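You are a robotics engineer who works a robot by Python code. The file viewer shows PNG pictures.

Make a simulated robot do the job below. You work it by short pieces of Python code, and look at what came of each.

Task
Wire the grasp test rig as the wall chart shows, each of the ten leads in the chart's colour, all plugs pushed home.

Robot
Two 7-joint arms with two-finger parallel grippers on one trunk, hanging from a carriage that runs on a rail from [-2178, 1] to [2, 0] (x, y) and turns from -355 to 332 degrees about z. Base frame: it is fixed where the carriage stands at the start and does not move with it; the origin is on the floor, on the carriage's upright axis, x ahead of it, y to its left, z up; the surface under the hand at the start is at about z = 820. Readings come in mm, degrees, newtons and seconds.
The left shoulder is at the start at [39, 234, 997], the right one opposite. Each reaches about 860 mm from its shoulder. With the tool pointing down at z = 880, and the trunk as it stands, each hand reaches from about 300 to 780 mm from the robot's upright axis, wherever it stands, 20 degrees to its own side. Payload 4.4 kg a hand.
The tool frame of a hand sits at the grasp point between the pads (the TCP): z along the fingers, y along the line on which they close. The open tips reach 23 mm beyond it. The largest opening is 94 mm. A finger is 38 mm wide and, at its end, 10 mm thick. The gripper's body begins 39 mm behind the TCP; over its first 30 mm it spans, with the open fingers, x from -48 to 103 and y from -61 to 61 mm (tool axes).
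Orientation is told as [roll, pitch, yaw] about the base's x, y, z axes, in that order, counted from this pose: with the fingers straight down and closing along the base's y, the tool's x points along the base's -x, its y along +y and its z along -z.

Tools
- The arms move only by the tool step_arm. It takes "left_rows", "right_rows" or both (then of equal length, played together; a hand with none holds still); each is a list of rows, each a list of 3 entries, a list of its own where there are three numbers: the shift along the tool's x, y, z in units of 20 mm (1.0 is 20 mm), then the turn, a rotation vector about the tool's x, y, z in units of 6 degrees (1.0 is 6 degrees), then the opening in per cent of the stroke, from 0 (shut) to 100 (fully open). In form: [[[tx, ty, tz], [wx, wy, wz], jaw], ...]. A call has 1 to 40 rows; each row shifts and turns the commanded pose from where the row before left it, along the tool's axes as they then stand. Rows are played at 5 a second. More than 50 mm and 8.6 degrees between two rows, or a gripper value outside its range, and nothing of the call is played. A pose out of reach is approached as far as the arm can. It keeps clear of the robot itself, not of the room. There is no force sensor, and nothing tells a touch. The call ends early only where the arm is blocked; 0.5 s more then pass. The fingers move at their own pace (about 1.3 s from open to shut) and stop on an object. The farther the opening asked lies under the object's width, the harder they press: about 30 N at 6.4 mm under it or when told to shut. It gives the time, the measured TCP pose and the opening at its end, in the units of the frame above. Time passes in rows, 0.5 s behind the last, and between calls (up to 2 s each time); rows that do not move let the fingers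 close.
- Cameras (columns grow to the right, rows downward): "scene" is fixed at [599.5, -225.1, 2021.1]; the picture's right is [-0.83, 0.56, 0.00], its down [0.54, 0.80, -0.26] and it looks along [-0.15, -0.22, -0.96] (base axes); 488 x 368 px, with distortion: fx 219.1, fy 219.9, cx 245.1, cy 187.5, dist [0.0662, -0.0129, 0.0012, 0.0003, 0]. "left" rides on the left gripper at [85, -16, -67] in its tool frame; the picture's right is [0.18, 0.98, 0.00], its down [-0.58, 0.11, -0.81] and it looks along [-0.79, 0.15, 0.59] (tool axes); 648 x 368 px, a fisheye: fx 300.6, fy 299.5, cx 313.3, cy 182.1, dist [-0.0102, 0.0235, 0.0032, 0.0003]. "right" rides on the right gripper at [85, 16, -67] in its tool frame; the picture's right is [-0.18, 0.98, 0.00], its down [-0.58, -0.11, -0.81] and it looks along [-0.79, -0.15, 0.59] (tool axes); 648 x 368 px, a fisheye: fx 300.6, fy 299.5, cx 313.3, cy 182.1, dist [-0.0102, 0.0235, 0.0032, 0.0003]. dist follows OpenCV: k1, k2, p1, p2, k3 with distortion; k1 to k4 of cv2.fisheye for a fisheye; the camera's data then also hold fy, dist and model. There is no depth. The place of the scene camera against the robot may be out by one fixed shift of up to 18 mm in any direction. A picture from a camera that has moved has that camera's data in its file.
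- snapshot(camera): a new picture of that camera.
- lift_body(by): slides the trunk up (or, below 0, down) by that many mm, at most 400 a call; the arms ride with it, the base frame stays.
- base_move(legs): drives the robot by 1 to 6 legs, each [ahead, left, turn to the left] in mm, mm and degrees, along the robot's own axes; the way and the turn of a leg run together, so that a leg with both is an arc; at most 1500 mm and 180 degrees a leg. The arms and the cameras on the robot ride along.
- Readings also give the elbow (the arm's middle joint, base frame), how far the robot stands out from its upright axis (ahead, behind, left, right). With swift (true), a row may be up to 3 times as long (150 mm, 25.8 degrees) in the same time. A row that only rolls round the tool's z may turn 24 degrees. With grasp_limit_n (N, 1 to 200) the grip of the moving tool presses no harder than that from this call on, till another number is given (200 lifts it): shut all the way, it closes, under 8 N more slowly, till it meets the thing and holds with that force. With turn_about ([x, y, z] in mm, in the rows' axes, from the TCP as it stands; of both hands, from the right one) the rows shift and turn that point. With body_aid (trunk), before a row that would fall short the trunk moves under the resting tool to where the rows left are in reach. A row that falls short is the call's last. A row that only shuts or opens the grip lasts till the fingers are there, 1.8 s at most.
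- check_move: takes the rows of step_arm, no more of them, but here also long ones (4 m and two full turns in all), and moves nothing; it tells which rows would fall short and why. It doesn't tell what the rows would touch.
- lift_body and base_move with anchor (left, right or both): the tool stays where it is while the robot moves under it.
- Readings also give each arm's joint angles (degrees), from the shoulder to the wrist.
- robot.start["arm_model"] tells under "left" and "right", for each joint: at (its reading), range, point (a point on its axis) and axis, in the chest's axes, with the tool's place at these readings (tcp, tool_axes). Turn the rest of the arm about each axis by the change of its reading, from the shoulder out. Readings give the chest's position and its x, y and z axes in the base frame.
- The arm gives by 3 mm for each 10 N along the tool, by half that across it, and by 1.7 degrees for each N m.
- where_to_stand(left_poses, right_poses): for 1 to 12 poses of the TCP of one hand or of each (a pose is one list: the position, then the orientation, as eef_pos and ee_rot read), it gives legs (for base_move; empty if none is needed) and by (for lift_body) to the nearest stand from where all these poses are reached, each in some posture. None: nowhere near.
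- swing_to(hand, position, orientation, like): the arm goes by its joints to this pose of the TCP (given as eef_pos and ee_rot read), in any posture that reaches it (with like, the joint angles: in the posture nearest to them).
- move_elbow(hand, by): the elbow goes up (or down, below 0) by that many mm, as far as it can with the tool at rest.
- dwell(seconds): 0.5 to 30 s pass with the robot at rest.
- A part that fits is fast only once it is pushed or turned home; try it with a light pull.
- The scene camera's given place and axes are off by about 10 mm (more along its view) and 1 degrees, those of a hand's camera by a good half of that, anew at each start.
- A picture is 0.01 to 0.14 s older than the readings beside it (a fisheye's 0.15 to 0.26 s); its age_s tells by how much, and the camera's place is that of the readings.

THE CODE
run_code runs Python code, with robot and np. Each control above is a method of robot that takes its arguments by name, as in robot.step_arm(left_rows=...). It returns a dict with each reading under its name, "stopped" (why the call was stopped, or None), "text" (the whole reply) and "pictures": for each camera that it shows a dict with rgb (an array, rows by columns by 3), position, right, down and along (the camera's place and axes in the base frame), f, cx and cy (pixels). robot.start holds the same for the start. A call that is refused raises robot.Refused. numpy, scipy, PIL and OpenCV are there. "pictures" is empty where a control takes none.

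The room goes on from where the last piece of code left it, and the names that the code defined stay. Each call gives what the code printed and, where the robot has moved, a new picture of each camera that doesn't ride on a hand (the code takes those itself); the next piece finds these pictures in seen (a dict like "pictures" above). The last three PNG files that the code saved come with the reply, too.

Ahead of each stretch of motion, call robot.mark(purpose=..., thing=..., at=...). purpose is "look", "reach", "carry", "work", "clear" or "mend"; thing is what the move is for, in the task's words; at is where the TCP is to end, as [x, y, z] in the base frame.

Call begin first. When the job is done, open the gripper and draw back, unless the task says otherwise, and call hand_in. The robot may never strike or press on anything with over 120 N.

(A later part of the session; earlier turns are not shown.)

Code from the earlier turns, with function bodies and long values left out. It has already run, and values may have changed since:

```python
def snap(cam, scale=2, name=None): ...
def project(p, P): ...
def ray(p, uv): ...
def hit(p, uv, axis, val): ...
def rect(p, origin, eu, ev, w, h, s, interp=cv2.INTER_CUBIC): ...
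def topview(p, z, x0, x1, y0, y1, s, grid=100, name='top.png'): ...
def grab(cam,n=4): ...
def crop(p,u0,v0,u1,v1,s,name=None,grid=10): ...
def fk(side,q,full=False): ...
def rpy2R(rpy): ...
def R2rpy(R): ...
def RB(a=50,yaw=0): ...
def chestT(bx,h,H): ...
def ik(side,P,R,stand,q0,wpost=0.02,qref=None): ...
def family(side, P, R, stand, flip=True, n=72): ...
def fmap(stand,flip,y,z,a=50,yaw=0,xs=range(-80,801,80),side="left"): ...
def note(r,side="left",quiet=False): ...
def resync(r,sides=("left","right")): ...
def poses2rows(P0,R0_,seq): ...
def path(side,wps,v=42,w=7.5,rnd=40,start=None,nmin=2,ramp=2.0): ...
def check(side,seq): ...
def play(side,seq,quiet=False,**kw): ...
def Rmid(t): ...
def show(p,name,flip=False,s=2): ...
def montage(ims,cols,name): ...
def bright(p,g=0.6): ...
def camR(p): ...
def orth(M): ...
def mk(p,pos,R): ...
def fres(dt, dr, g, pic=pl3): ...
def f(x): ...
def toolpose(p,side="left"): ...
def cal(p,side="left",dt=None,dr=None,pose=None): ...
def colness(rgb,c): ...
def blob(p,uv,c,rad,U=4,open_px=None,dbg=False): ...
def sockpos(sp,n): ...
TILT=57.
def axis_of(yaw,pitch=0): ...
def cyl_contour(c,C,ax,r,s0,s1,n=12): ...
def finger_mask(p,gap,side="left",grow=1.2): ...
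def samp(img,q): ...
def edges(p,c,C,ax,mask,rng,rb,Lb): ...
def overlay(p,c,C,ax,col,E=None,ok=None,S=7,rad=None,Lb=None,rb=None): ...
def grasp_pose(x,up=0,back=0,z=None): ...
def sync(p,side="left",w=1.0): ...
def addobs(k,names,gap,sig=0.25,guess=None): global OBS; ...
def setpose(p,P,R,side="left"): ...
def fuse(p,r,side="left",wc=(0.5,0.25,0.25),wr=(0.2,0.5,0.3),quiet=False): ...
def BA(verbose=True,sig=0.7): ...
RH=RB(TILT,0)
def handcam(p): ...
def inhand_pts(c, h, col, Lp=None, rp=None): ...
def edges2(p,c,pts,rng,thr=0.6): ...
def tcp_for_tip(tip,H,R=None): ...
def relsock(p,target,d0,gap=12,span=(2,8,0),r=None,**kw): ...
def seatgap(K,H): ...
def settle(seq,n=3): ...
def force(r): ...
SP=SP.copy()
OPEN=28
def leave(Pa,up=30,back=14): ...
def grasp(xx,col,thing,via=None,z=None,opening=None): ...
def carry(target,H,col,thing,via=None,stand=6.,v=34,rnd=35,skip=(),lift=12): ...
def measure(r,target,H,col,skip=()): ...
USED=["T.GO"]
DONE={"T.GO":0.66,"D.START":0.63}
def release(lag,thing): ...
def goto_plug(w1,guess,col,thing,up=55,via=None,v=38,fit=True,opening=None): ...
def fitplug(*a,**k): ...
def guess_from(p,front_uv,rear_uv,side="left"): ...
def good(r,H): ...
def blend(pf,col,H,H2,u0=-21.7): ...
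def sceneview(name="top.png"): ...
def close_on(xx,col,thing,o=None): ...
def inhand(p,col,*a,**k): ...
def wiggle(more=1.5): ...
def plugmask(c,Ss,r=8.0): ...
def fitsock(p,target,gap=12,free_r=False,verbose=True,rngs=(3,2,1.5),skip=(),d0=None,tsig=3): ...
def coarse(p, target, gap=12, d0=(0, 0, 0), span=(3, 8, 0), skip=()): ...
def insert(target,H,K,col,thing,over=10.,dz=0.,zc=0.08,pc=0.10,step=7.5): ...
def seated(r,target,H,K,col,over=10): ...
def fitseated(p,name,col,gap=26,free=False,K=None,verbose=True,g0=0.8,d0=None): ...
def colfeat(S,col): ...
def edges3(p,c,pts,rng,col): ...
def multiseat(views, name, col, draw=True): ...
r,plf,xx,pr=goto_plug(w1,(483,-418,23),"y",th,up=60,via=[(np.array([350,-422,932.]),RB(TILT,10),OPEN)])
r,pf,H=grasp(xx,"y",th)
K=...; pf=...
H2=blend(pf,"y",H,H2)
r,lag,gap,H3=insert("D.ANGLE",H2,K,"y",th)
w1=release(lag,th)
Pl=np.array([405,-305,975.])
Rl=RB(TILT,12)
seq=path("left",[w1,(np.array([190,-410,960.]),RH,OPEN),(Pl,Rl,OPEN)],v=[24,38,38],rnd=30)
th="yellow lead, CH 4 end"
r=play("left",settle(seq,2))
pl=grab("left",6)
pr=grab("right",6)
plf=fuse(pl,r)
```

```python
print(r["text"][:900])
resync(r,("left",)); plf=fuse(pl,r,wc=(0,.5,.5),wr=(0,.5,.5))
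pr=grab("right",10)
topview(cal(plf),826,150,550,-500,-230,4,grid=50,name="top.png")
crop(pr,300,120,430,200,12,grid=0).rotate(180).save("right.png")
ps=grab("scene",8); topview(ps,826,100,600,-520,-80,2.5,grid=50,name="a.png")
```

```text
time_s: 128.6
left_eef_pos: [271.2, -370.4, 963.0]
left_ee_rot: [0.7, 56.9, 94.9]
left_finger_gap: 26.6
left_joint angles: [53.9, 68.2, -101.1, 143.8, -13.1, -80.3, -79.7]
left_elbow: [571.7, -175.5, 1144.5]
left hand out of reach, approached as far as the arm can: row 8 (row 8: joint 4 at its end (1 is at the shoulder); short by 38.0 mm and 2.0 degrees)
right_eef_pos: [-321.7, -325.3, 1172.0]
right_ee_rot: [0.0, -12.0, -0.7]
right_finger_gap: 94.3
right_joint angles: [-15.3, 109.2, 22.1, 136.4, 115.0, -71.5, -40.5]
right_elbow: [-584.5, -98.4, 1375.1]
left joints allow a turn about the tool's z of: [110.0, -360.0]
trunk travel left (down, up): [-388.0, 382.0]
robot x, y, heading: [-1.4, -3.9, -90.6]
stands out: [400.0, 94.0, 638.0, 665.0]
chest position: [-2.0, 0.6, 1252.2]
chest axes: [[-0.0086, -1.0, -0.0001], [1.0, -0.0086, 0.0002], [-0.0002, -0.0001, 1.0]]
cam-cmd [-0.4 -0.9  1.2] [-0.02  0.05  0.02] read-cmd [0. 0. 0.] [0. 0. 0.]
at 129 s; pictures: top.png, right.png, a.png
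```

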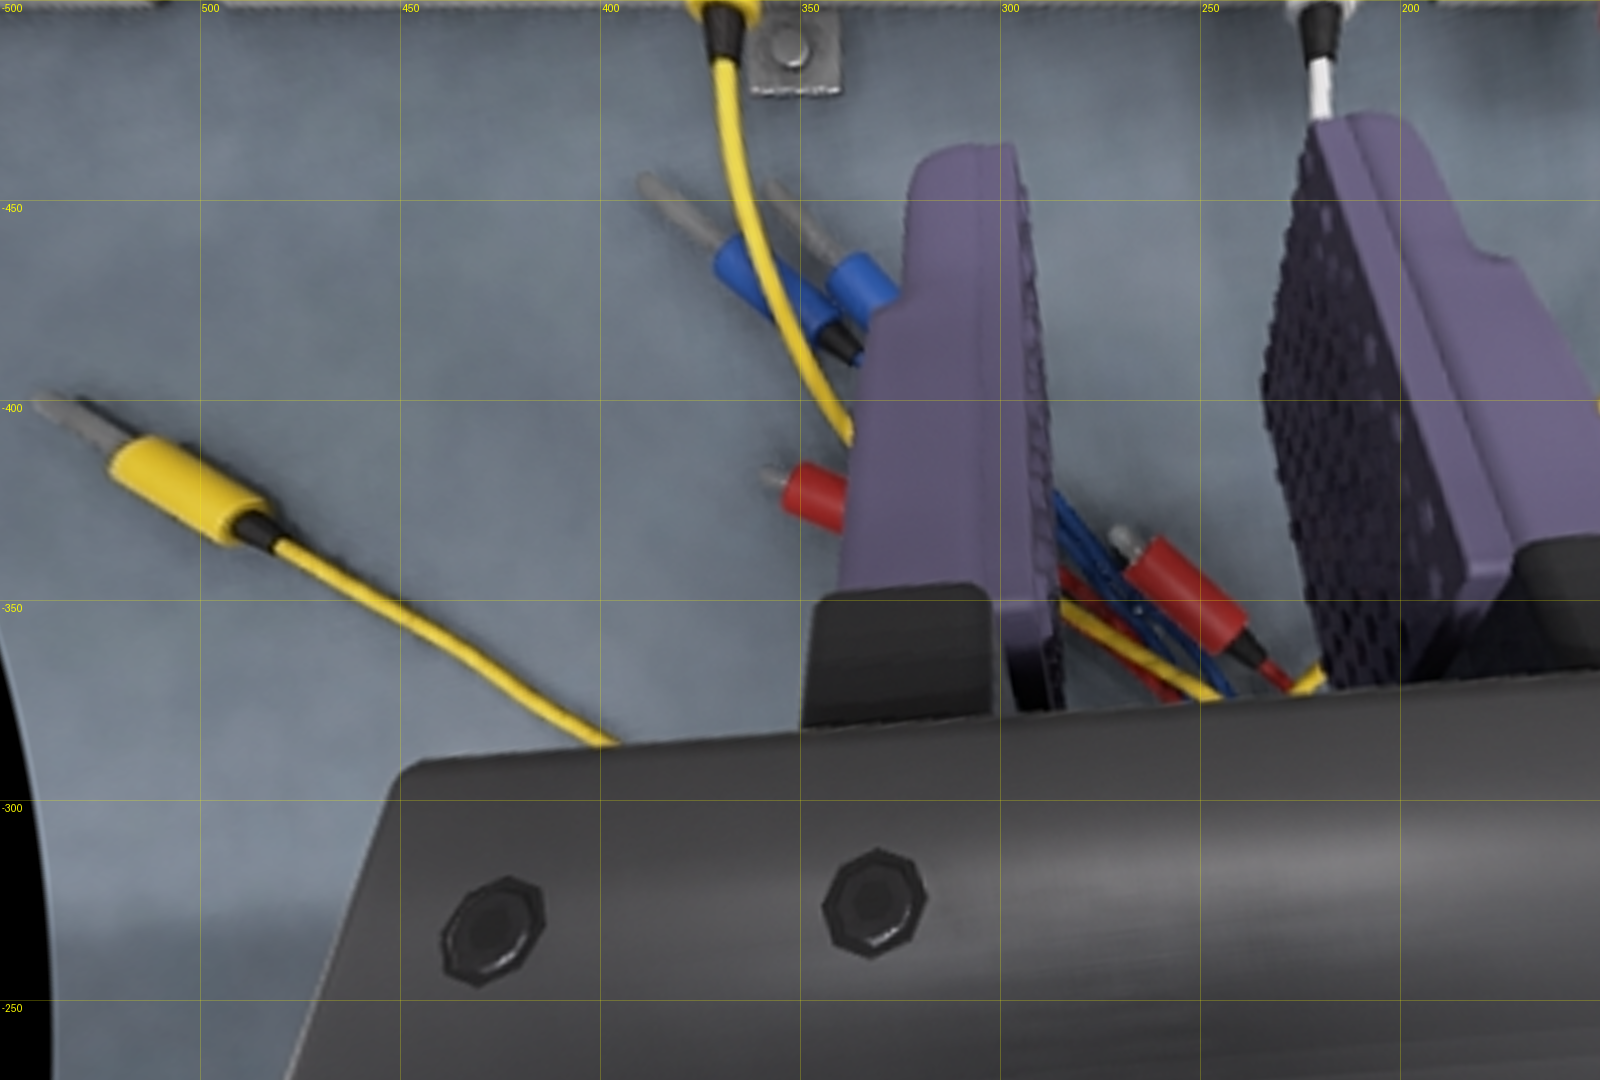

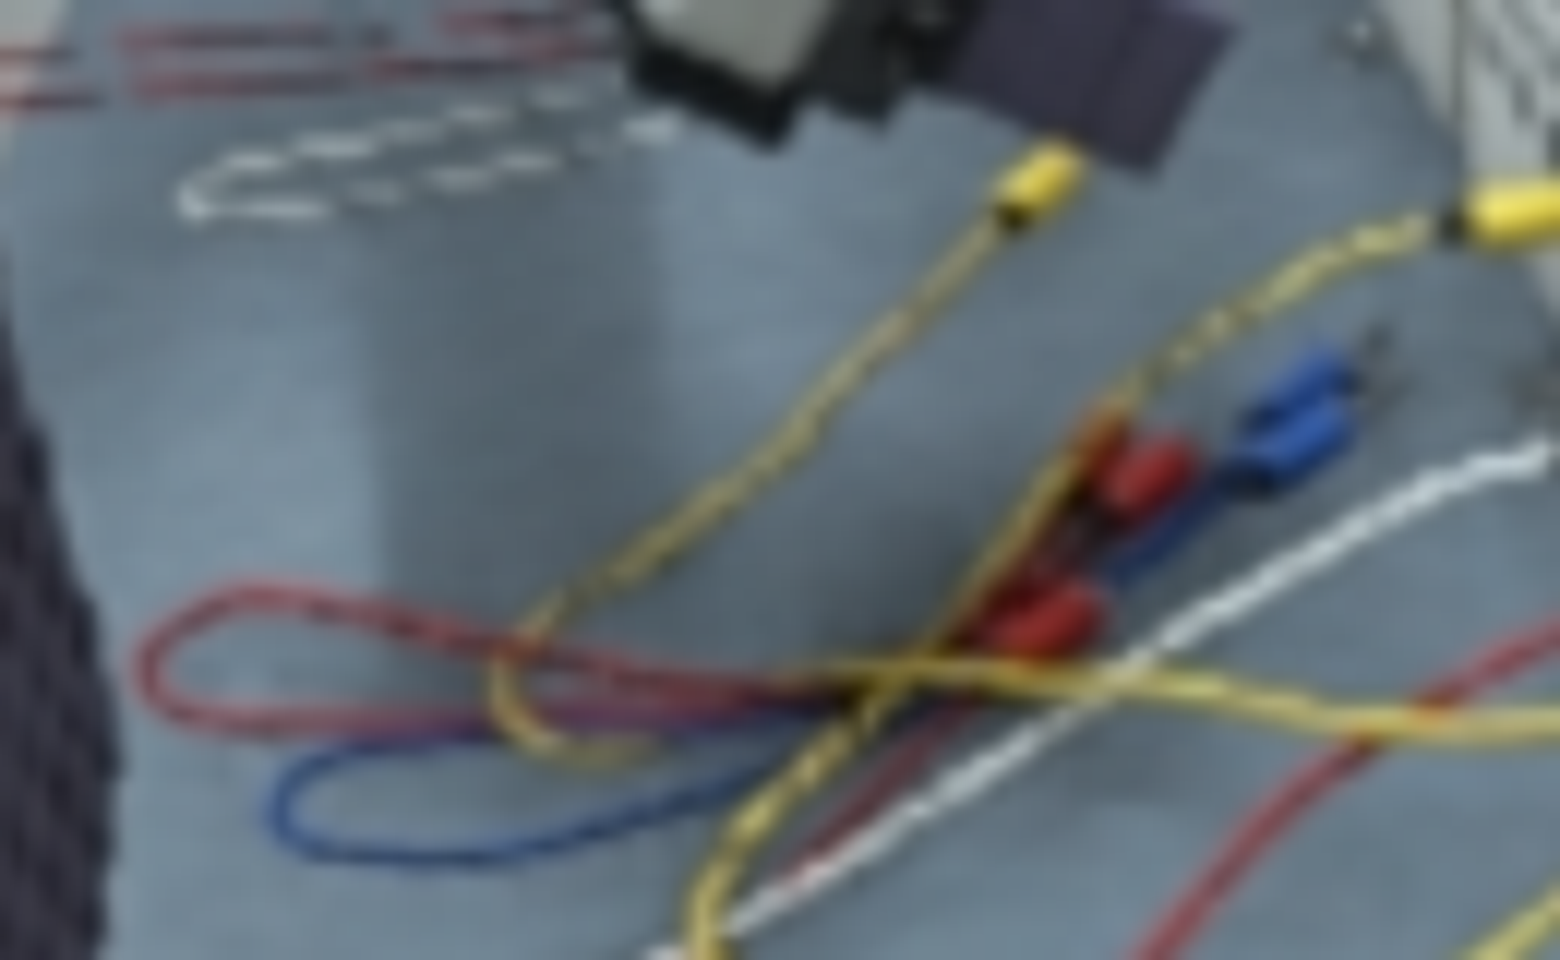

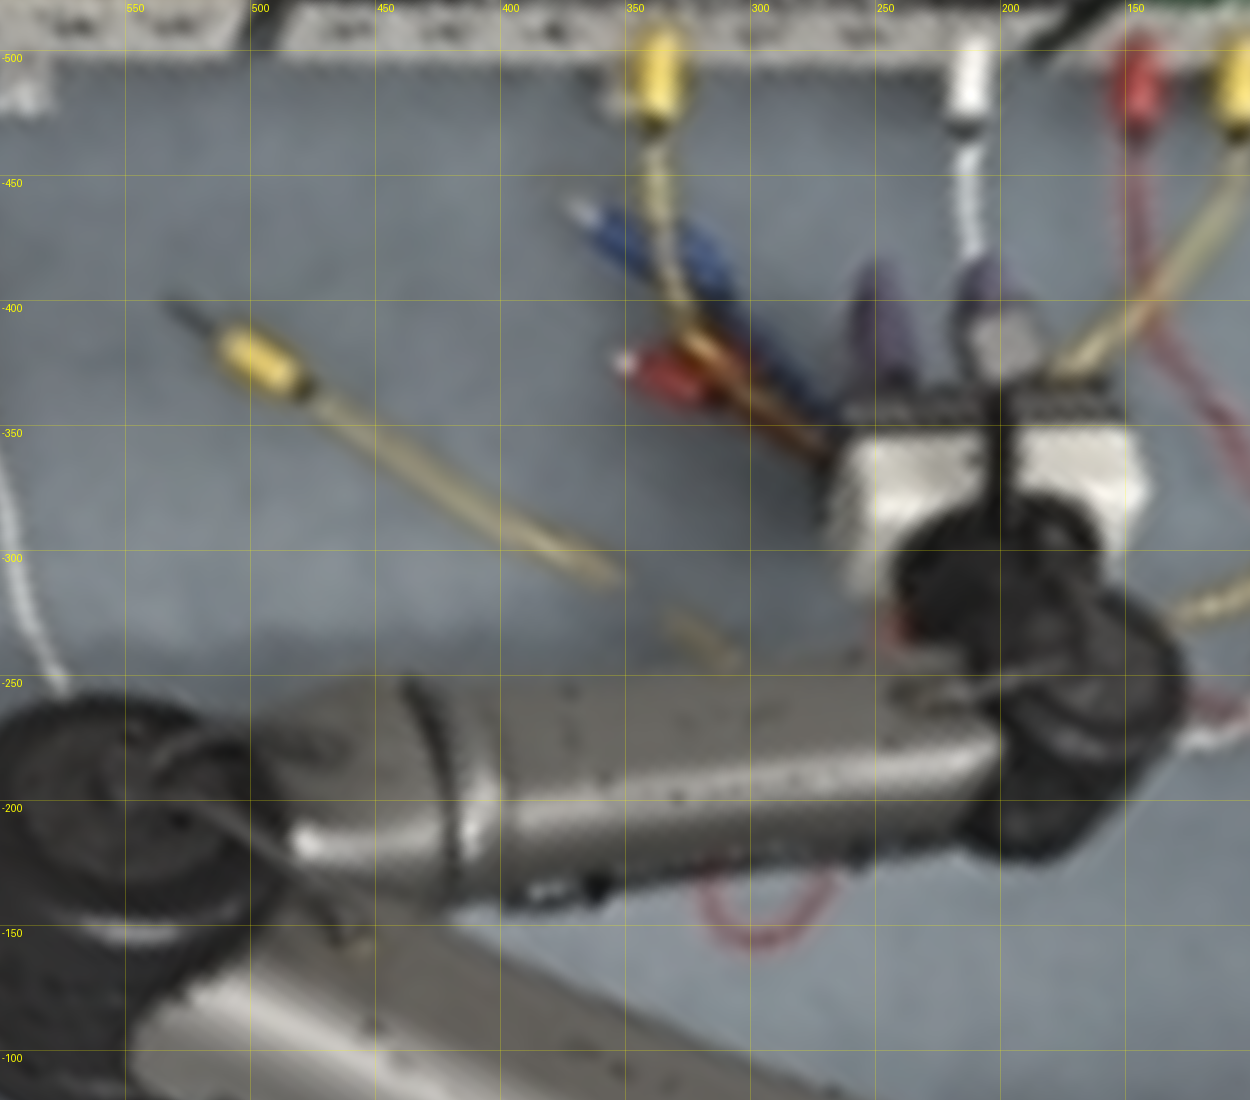

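```python
for P_,t_,y_ in [((325,-325,945),8,0),((330,-300,945),15,0),((300,-150,843),0,0),((300,-170,843),0,-20),((480,-260,1120),0,0),((500,-80,860),0,0)]:
    seq=path("left",[(np.array(P_,float),RB(t_,y_),OPEN)],v=38); print(P_,t_,len(seq),check("left",seq))
# where would the tangle show?
T=np.array([[245,-320,826],[245,-280,826],[250,-240,824],[295,-143,822],[338,-373,827],[250,-170,822]],float)
for P_,t_,y_ in [((325,-325,945),8,0),((330,-300,945),15,0),((340,-300,945),25,0),((345,-290,950),28,0)]:
    c_=cal(pl,pose=(np.array(P_,float),RB(t_,y_))); print(P_,t_,project(c_,T).round().tolist())
```

```text
(325, -325, 945) 8 9 left hand would fall short: row 2, 3 (row 2: joint 4 at its end (1 is at the shoulder); short by 8.0 mm and 5.0 degrees; another posture of the arm reaches the last pose; with body_aid the robot looks for a place from which the rows are in reach)
(330, -300, 945) 15 8 left hand would fall short: row 2, 3, 4, 5 (row 2: joint 4 at its end (1 is at the shoulder); short by 13.0 mm and 5.0 degrees; another posture of the arm reaches the last pose; with body_aid the robot looks for a place from which the rows are in reach)
(300, -150, 843) 0 10 left hand would fall short: row 1, 2, 3, 4 (row 1: joint 4 at its end (1 is at the shoulder); short by 5.0 mm and 1.0 degrees; the last pose is in reach with the trunk moved by 50.0 mm; with body_aid the robot looks for a place from which the rows are in reach)
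(300, -170, 843) 0 11 left hand would fall short: row 2, 3, 4 (row 2: joint 4 at its end (1 is at the shoulder); short by 20.0 mm and 5.0 degrees; another posture of the arm reaches the last pose; with body_aid the robot looks for a place from which the rows are in reach)
(480, -260, 1120) 0 10 left hand would fall short: row 1, 2, 3, 4, 5, 6, 7, 8, 9, 10 (row 1: joint 4 at its end (1 is at the shoulder); short by 8.0 mm and 2.0 degrees; another posture of the arm reaches the last pose; with body_aid the robot looks for a place from which the rows are in reach)
(500, -80, 860) 0 13 left hand would fall short: row 1, 2, 3, 4, 5 (row 1: joint 4 at its end (1 is at the shoulder); short by 6.0 mm and 1.0 degrees; another posture of the arm reaches the last pose; with body_aid the robot looks for a place from which the rows are in reach)
(325, -325, 945) 8 [[417.0, 66.0], [399.0, 112.0], [377.0, 149.0], [305.0, 213.0], [296.0, -40.0], [354.0, 200.0]]
(330, -300, 945) 15 [[428.0, 54.0], [411.0, 104.0], [388.0, 146.0], [312.0, 223.0], [307.0, -55.0], [364.0, 207.0]]
(340, -300, 945) 25 [[430.0, 83.0], [416.0, 133.0], [396.0, 176.0], [321.0, 259.0], [317.0, -19.0], [373.0, 241.0]]
(345, -290, 950) 28 [[433.0, 78.0], [421.0, 128.0], [401.0, 172.0], [327.0, 259.0], [324.0, -21.0], [379.0, 239.0]]
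at 129 s; pictures: scene
```

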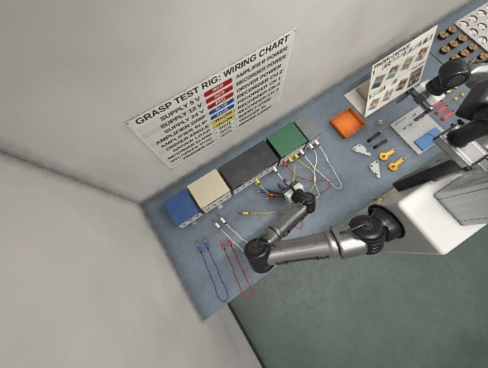

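```python
for via_,P_,t_,y_ in [((335,-375,920),(305,-285,905),12,0),((335,-375,915),(300,-270,905),10,0),((335,-375,915),(300,-290,915),10,0)]:
    seq=path("left",[(np.array(via_,float),RB(45,2),100),(np.array(P_,float),RB(t_,y_),100)],v=38); print(P_,t_,len(seq),check("left",seq))
    c_=cal(pl,pose=(np.array(P_,float),RB(t_,y_))); print(project(c_,T).round().tolist())
    s2=path("left",[(np.array([297,-150,843.]),RB(-10,0),30)],start=seq[-1]); print(check("left",seq+s2))
```

```text
(305, -285, 905) 12 9 every row is in reach
[[427.0, 31.0], [405.0, 95.0], [377.0, 147.0], [289.0, 233.0], [261.0, -111.0], [349.0, 217.0]]
every row is in reach
(300, -270, 905) 10 9 every row is in reach
[[430.0, -2.0], [407.0, 66.0], [377.0, 122.0], [285.0, 215.0], [255.0, -151.0], [348.0, 197.0]]
every row is in reach
(300, -290, 915) 10 9 every row is in reach
[[412.0, 28.0], [392.0, 89.0], [365.0, 138.0], [283.0, 220.0], [251.0, -104.0], [341.0, 205.0]]
every row is in reach
at 129 s; pictures: scene
```

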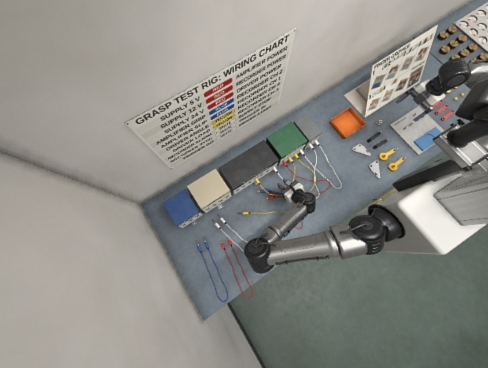

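```python
def go(seq,purpose,thing,at=None,n=2,**kw):
    t=check("left",seq)
    if "every row" not in t: print("NOT PLAYED:",t); return None
    robot.mark(purpose=purpose,thing=thing,at=[float(v) for v in (seq[-1][0] if at is None else at)])
    return play("left",settle(seq,n) if n else seq,**kw)
seq=path("left",[(np.array([335,-375,915.]),RB(45,2),90),(np.array([297,-295,918.]),RB(12,0),90)],v=38)
r=go(seq,"mend","red lead caught in the yellow lead")
pl=grab("left",6); plf=fuse(pl,r); pT=plf
show(pl,"left.png"); topview(cal(plf),824,150,430,-380,-100,5,grid=50,name="top.png")
```

```text
t=130.9 stopped=None pos=[ 296.6 -296.7  916.2] rot=[-0.2, 12.1, 90.2] gap=84.2 | meas-cmd [-0.4 -1.7 -1.8] [-0.1 -0.2  0.2] | q=[65.0, 74.6, -105.2, 142.3, 41.1, -70.1, -101.0] elbow=[581.4, -158.6, 1189.5] chest=[-1.2, -0.4, 1252.0]
cam-cmd [-0.9 -0.9  0.5] [-0.04 -0.02  0.23] read-cmd [-0.4 -1.7 -1.8] [-0.1  -0.2   0.24]
at 131 s; pictures: scene, left.png, top.png
```

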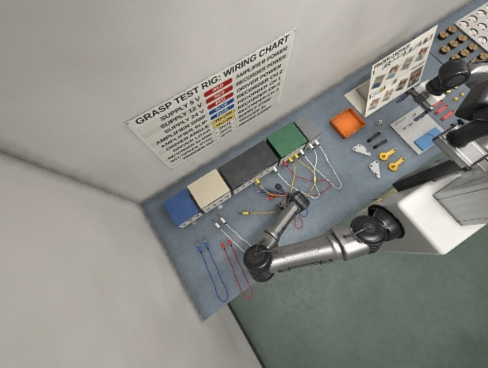

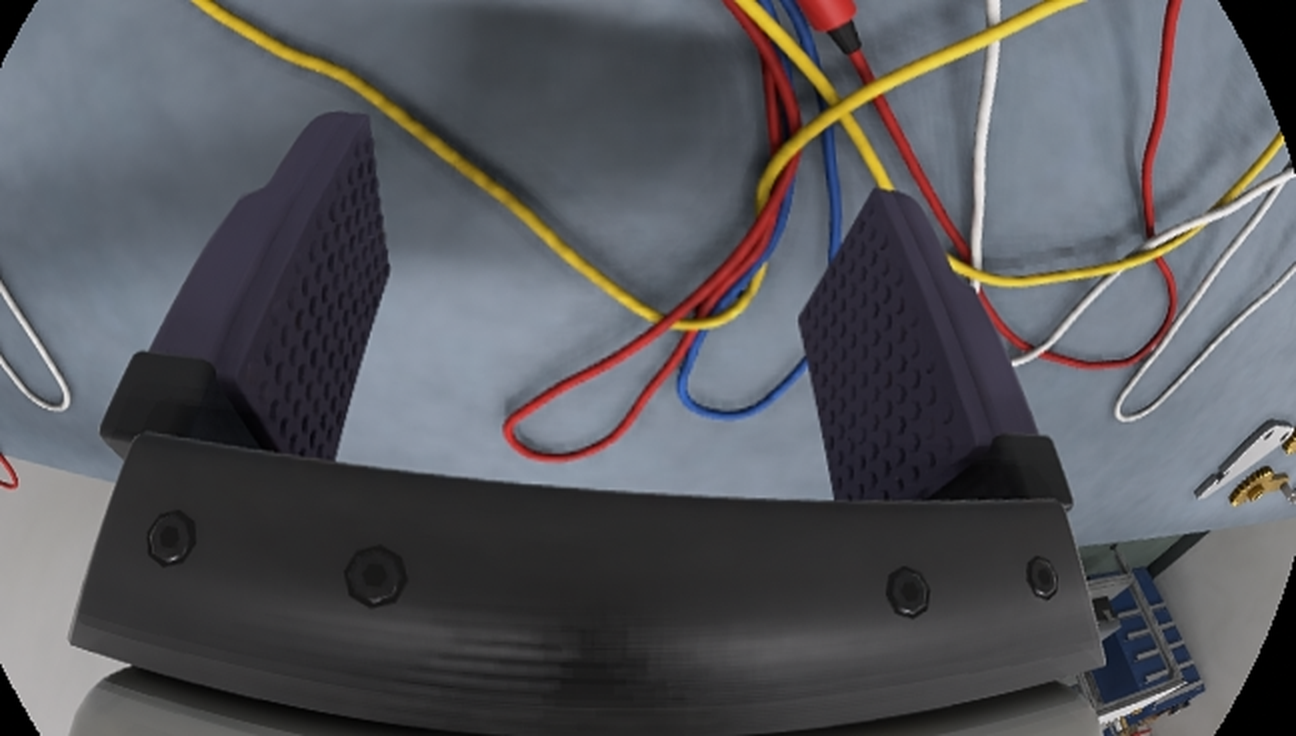

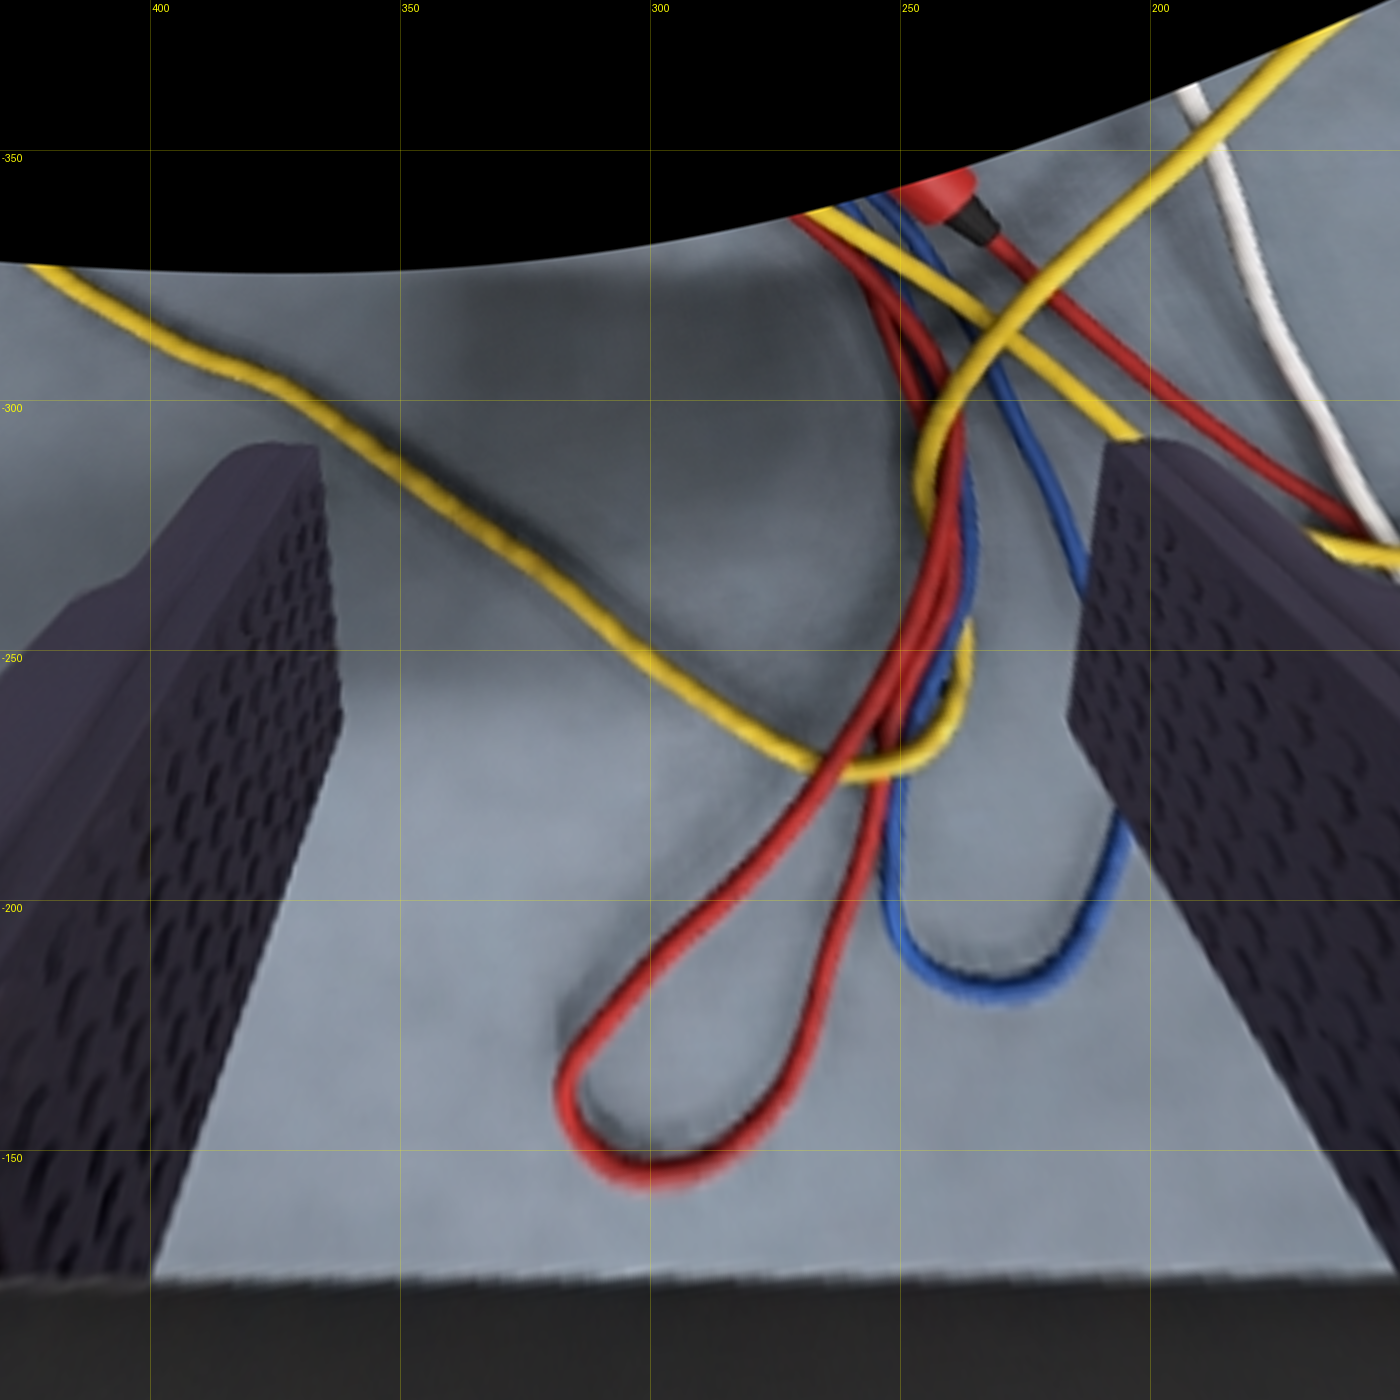

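```python
robot.mark(purpose="mend",thing="red lead caught in the yellow lead",at=[271,-163,843])
r=robot.lift_body(by=70,anchor="left"); print(r["stopped"],r["left_eef_pos"],r["left_ee_rot"],r["chest position"],r["right_eef_pos"])
resync(r,("right",)); pl=grab("left",2); fuse(pl,r,wc=(0.2,.4,.4))
seq=path("left",[(np.array([271,-163,878.]),RB(0,-22),20)],v=38)
r=go(seq,"mend","red lead caught in the yellow lead",at=[271,-163,843])
if r:
    pl=grab("left",6); plf=fuse(pl,r); show(pl,"left.png"); topview(cal(plf),822,210,350,-230,-100,7,grid=10,name="top.png")
```

```text
None [296.4, -297.2, 915.7] [-0.1, 12.1, 90.2] [-0.2, -0.2, 1320.0] [-321.2, -326.1, 1241.2]
cam-cmd [-0.8 -0.8  0.4] [0.01 0.08 0.06] read-cmd [-0.3 -1.5 -2. ] [-0.05 -0.03  0.03]
t=134.5 stopped=None pos=[ 273.7 -162.   877.1] rot=[-0.2, -0.1, 68.1] gap=18.4 | meas-cmd [ 2.7  1.  -0.9] [ 0.  -0.2  0.1] | q=[47.7, 65.9, -118.2, 138.7, 23.1, -67.7, -108.7] elbow=[562.2, -164.6, 1186.6] chest=[-0.2, -0.3, 1320.0]
cam-cmd [1.3 0.9 0.2] [-0.   -0.06  0.16] read-cmd [ 2.7  1.  -0.9] [ 0.02 -0.22  0.1 ]
at 135 s; pictures: scene, left.png, top.png
```

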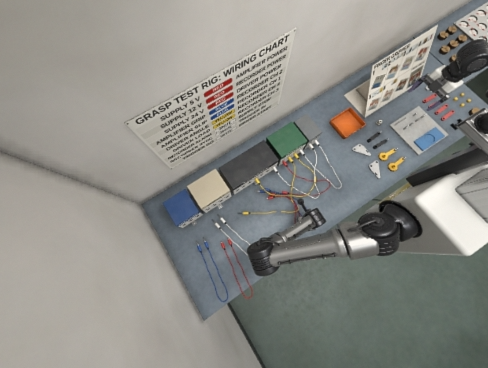

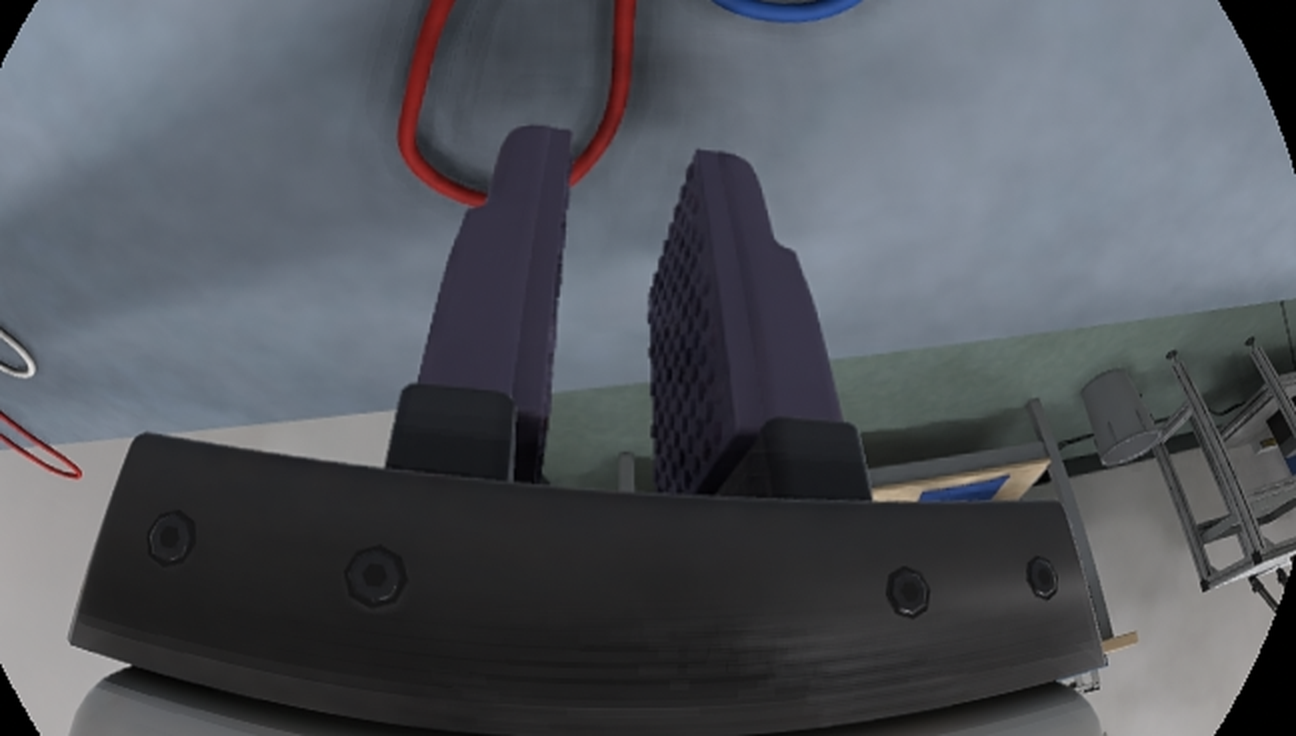

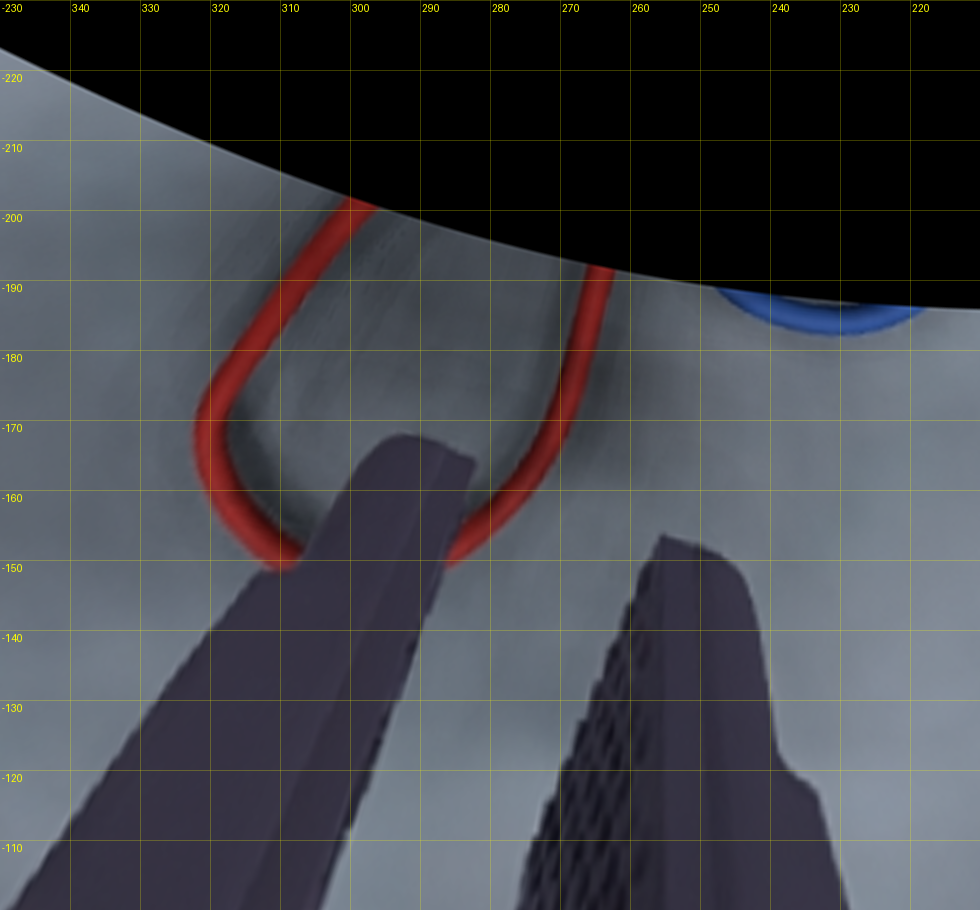

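```python
th="red lead caught in the yellow lead"
Pg=np.array([270.7,-170,843.0]); Rg=RB(0,-22)
seq=path("left",[(Pg+[0,0,12],Rg,20),(Pg,Rg,20)],v=18,ramp=1.5,rnd=8)+[(Pg,Rg,0)]
r=go(seq,"mend",th,n=1); print(force(r))
pl=grab("left",4); fuse(pl,r); show(pl,"left.png")
if r["left_finger_gap"]>0.6:
    seq=path("left",[(np.array([310,-115,856.]),RB(8,-28),0),(np.array([400,-75,872.]),RB(25,-42),0)],v=16,rnd=40)
    r=go(seq,"mend",th)
    if r:
        pr=grab("right",6); crop(pr,290,100,480,230,8,grid=0).rotate(180).save("right.png"); ps=sceneview()
```

```text
t=136.5 stopped=None pos=[ 271.5 -171.9  844. ] rot=[0.0, 0.0, 67.9] gap=3.3 | meas-cmd [ 0.8 -1.9  1. ] [ 0.   0.  -0.1] | q=[46.9, 62.2, -119.2, 132.1, 22.4, -63.7, -107.9] elbow=[549.1, -179.3, 1172.7] chest=[-1.3, -1.6, 1322.8]
[-0.    -0.011  0.   ]
cam-cmd [ 1.  -2.   0.1] [-0.02  0.08 -0.06] read-cmd [ 0.8 -1.9  1. ] [ 0.   0.  -0.1]
t=140.7 stopped=None pos=[399.5 -74.4 870.3] rot=[-0.3, 25.1, 47.8] gap=3.3 | meas-cmd [-0.5  0.6 -1.7] [-0.3 -0.1 -0.1] | q=[32.3, 91.8, -125.6, 126.8, -52.6, -27.4, -87.3] elbow=[607.8, -34.9, 1299.0] chest=[-1.5, -1.5, 1322.8]
at 141 s; pictures: scene, left.png, right.png, top.png
```

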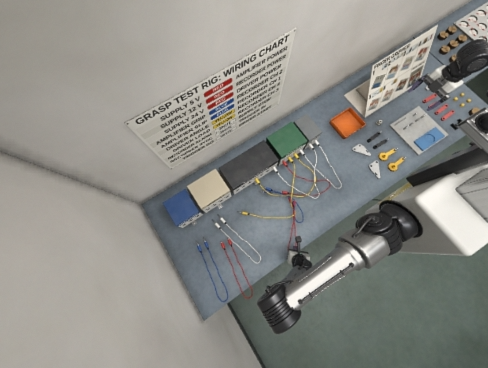

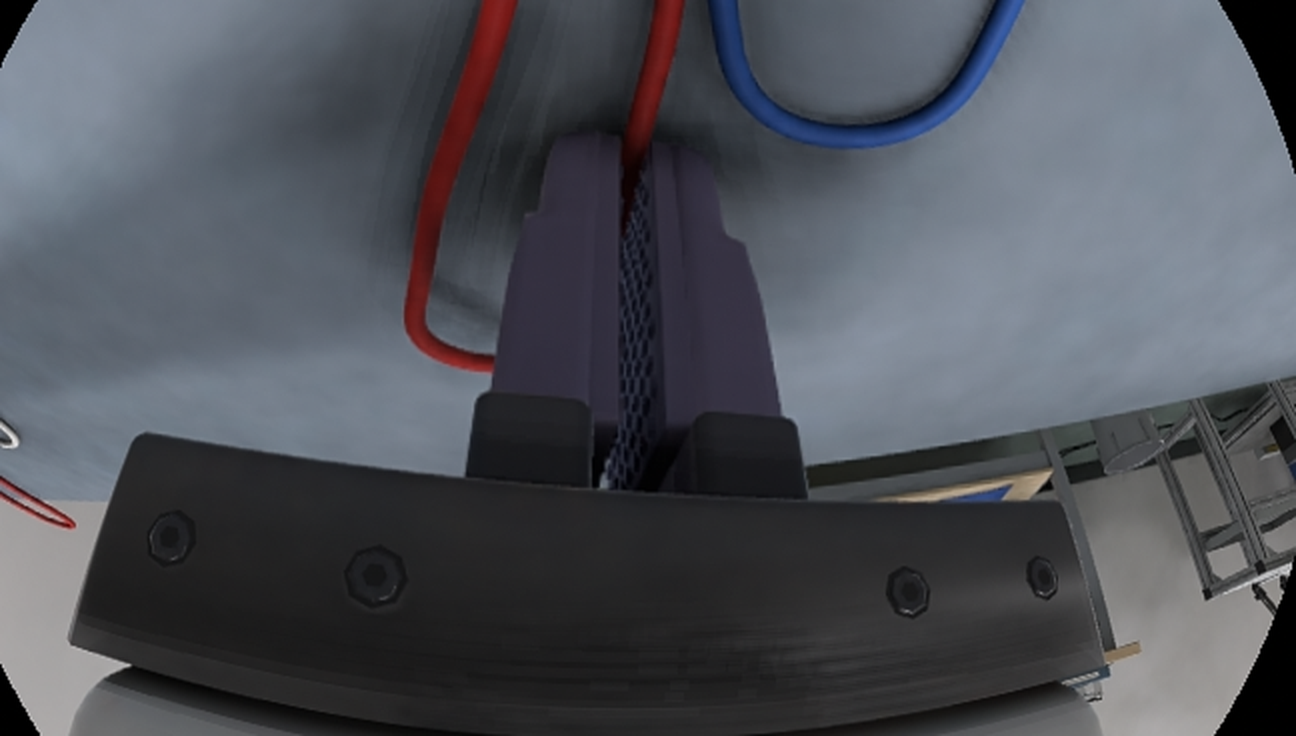

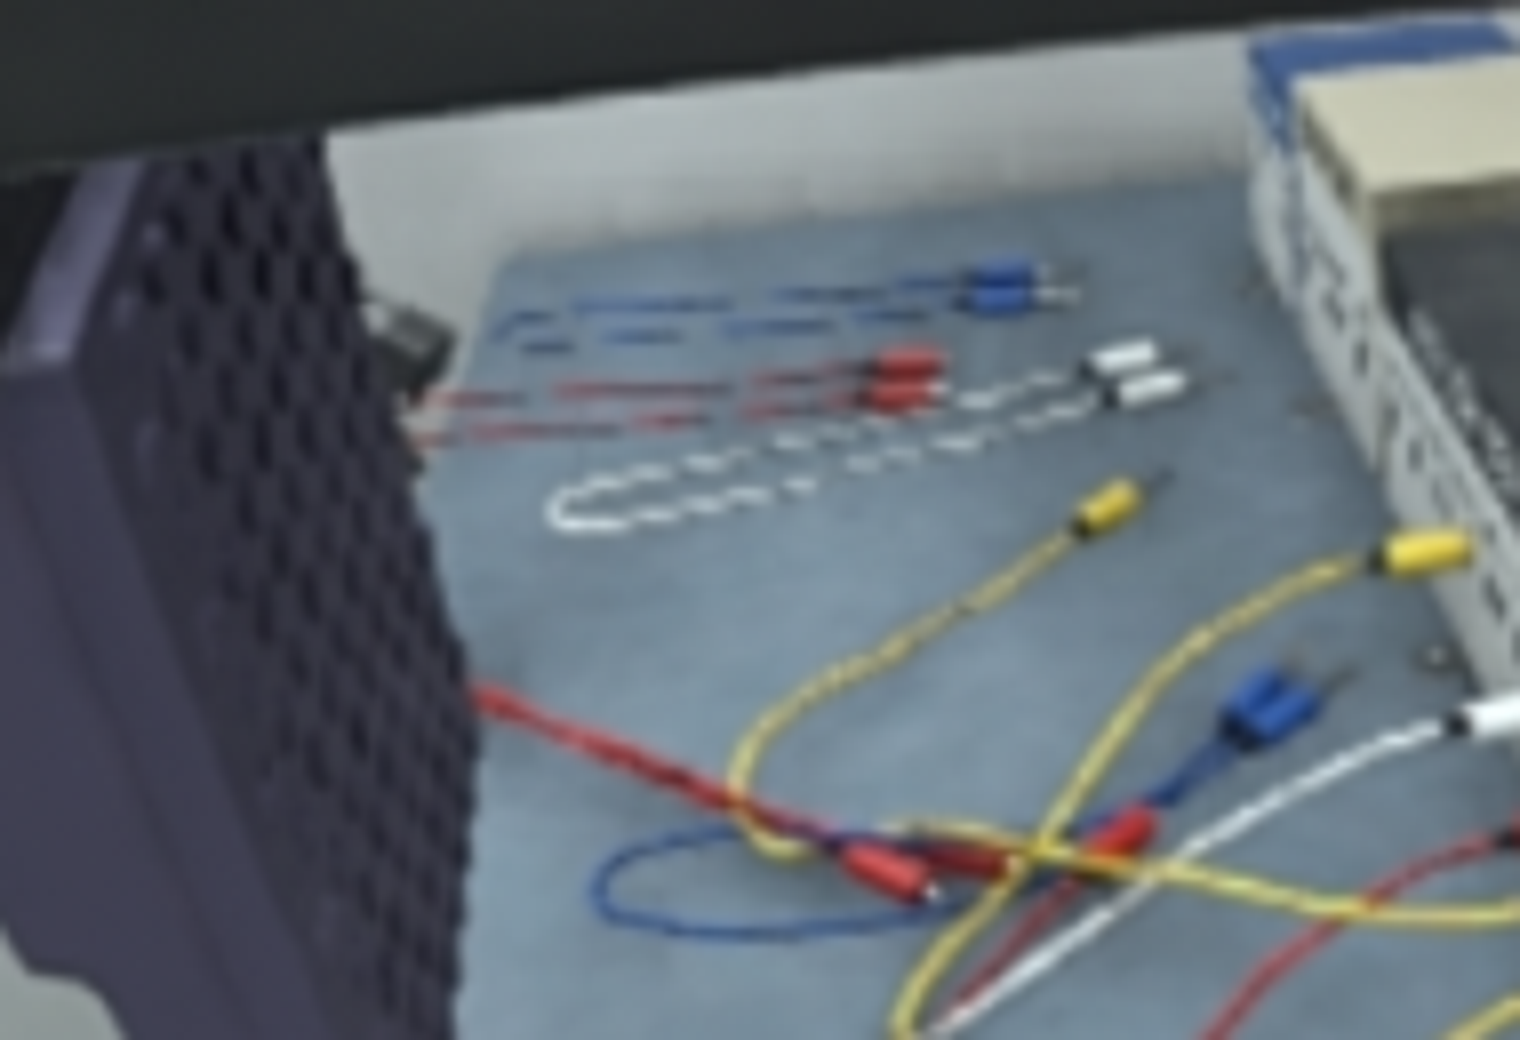

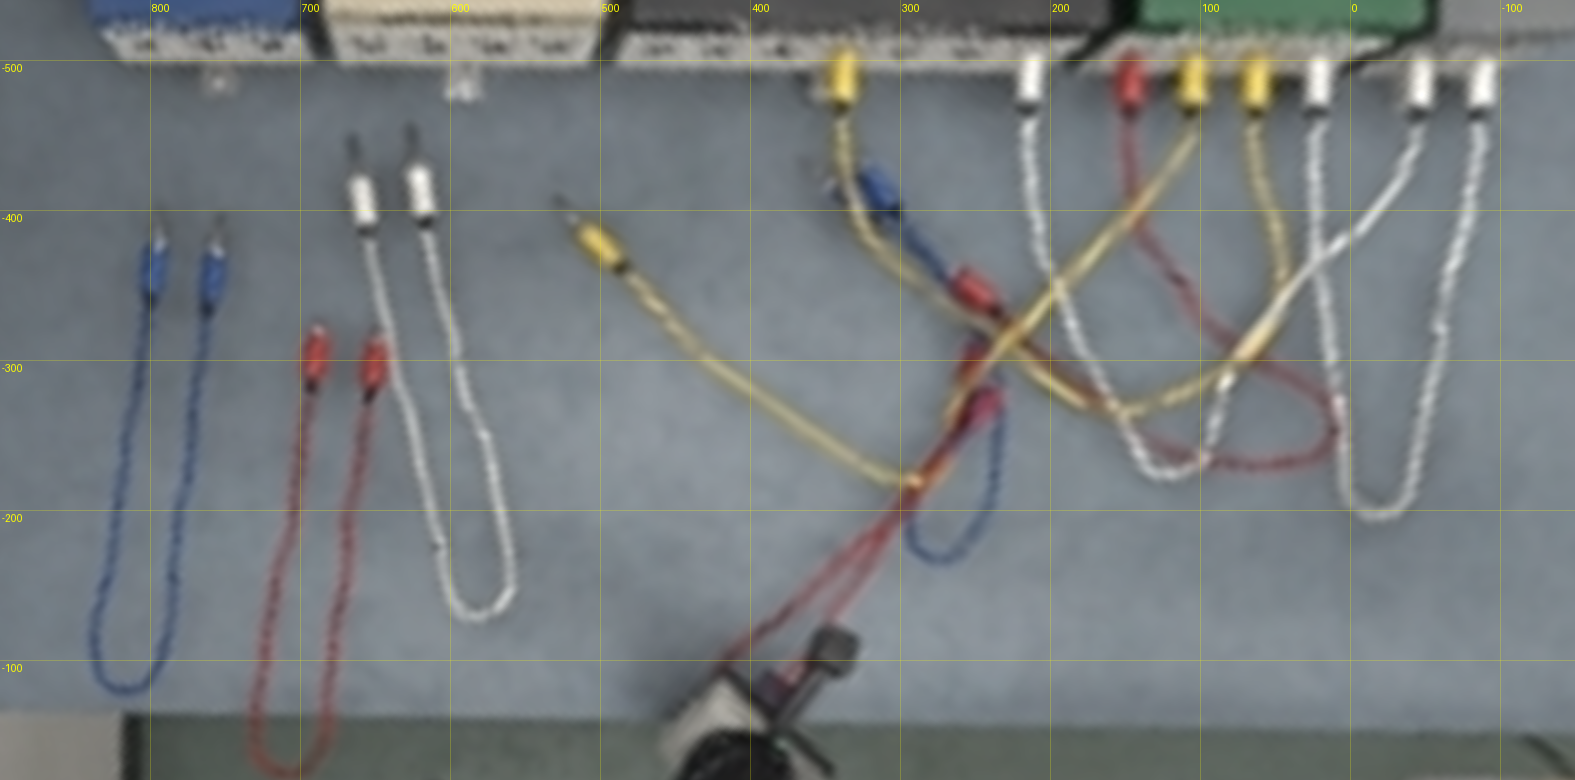

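```python
print([ (j["range"]) for j in robot.start["arm_model"]["left"]["joints"]] if "joints" in robot.start["arm_model"]["left"] else robot.start["arm_model"]["left"])
seq=path("left",[(np.array([545,-62,876.]),RB(35,-42),0)],v=18)
r=go(seq,"mend",th)
if r:
    pr=grab("right",6); crop(pr,290,100,480,230,8,grid=0).rotate(180).save("right.png"); ps=sceneview(); print(force(r))
```

```text
{'at': [115.23, 0.82, -69.84, 73.56, 110.63, -115.17, 81.95], 'range': [[-66.0, 170.0], [-23.0, 147.0], [-147.0, 147.0], [2.0, 144.0], [-164.0, 164.0], [-115.0, 115.0], [-172.0, 172.0]], 'point': [[40.0, 161.4, 0.0], [40.0, 234.4, 0.0], [141.6, 236.0, 47.9], [374.5, 210.4, 169.5], [416.1, 125.8, 223.8], [444.2, -72.6, 317.9], [444.1, -72.6, 262.9]], 'axis': [[0.0, -1.0, 0.0], [-0.4262, 0.0, 0.9046], [-0.9045, -0.0144, -0.4262], [0.4046, -0.3446, -0.8471], [-0.1269, 0.8962, -0.4251], [-0.9901, -0.1401, 0.0001], [0.0001, -0.0001, 1.0]], 'slides': [False, False, False, False, False, False, False], 'tcp': [444.1, -72.6, 155.9], 'tool_axes': [[-1.0, -0.0001, 0.0001], [-0.0001, 1.0, 0.0001], [-0.0001, 0.0001, -1.0]]}
t=144.4 stopped=None pos=[544.1 -61.7 874.3] rot=[-0.5, 35.0, 47.6] gap=3.3 | meas-cmd [-0.9  0.3 -1.7] [-0.3 -0.3 -0.1] | q=[26.3, 97.3, -121.6, 102.0, -124.4, -35.5, -13.6] elbow=[607.0, -20.8, 1331.5] chest=[-1.6, -1.6, 1322.8]
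[ 0.     0.011 -0.   ]
at 146 s; pictures: scene, right.png, top.png
```

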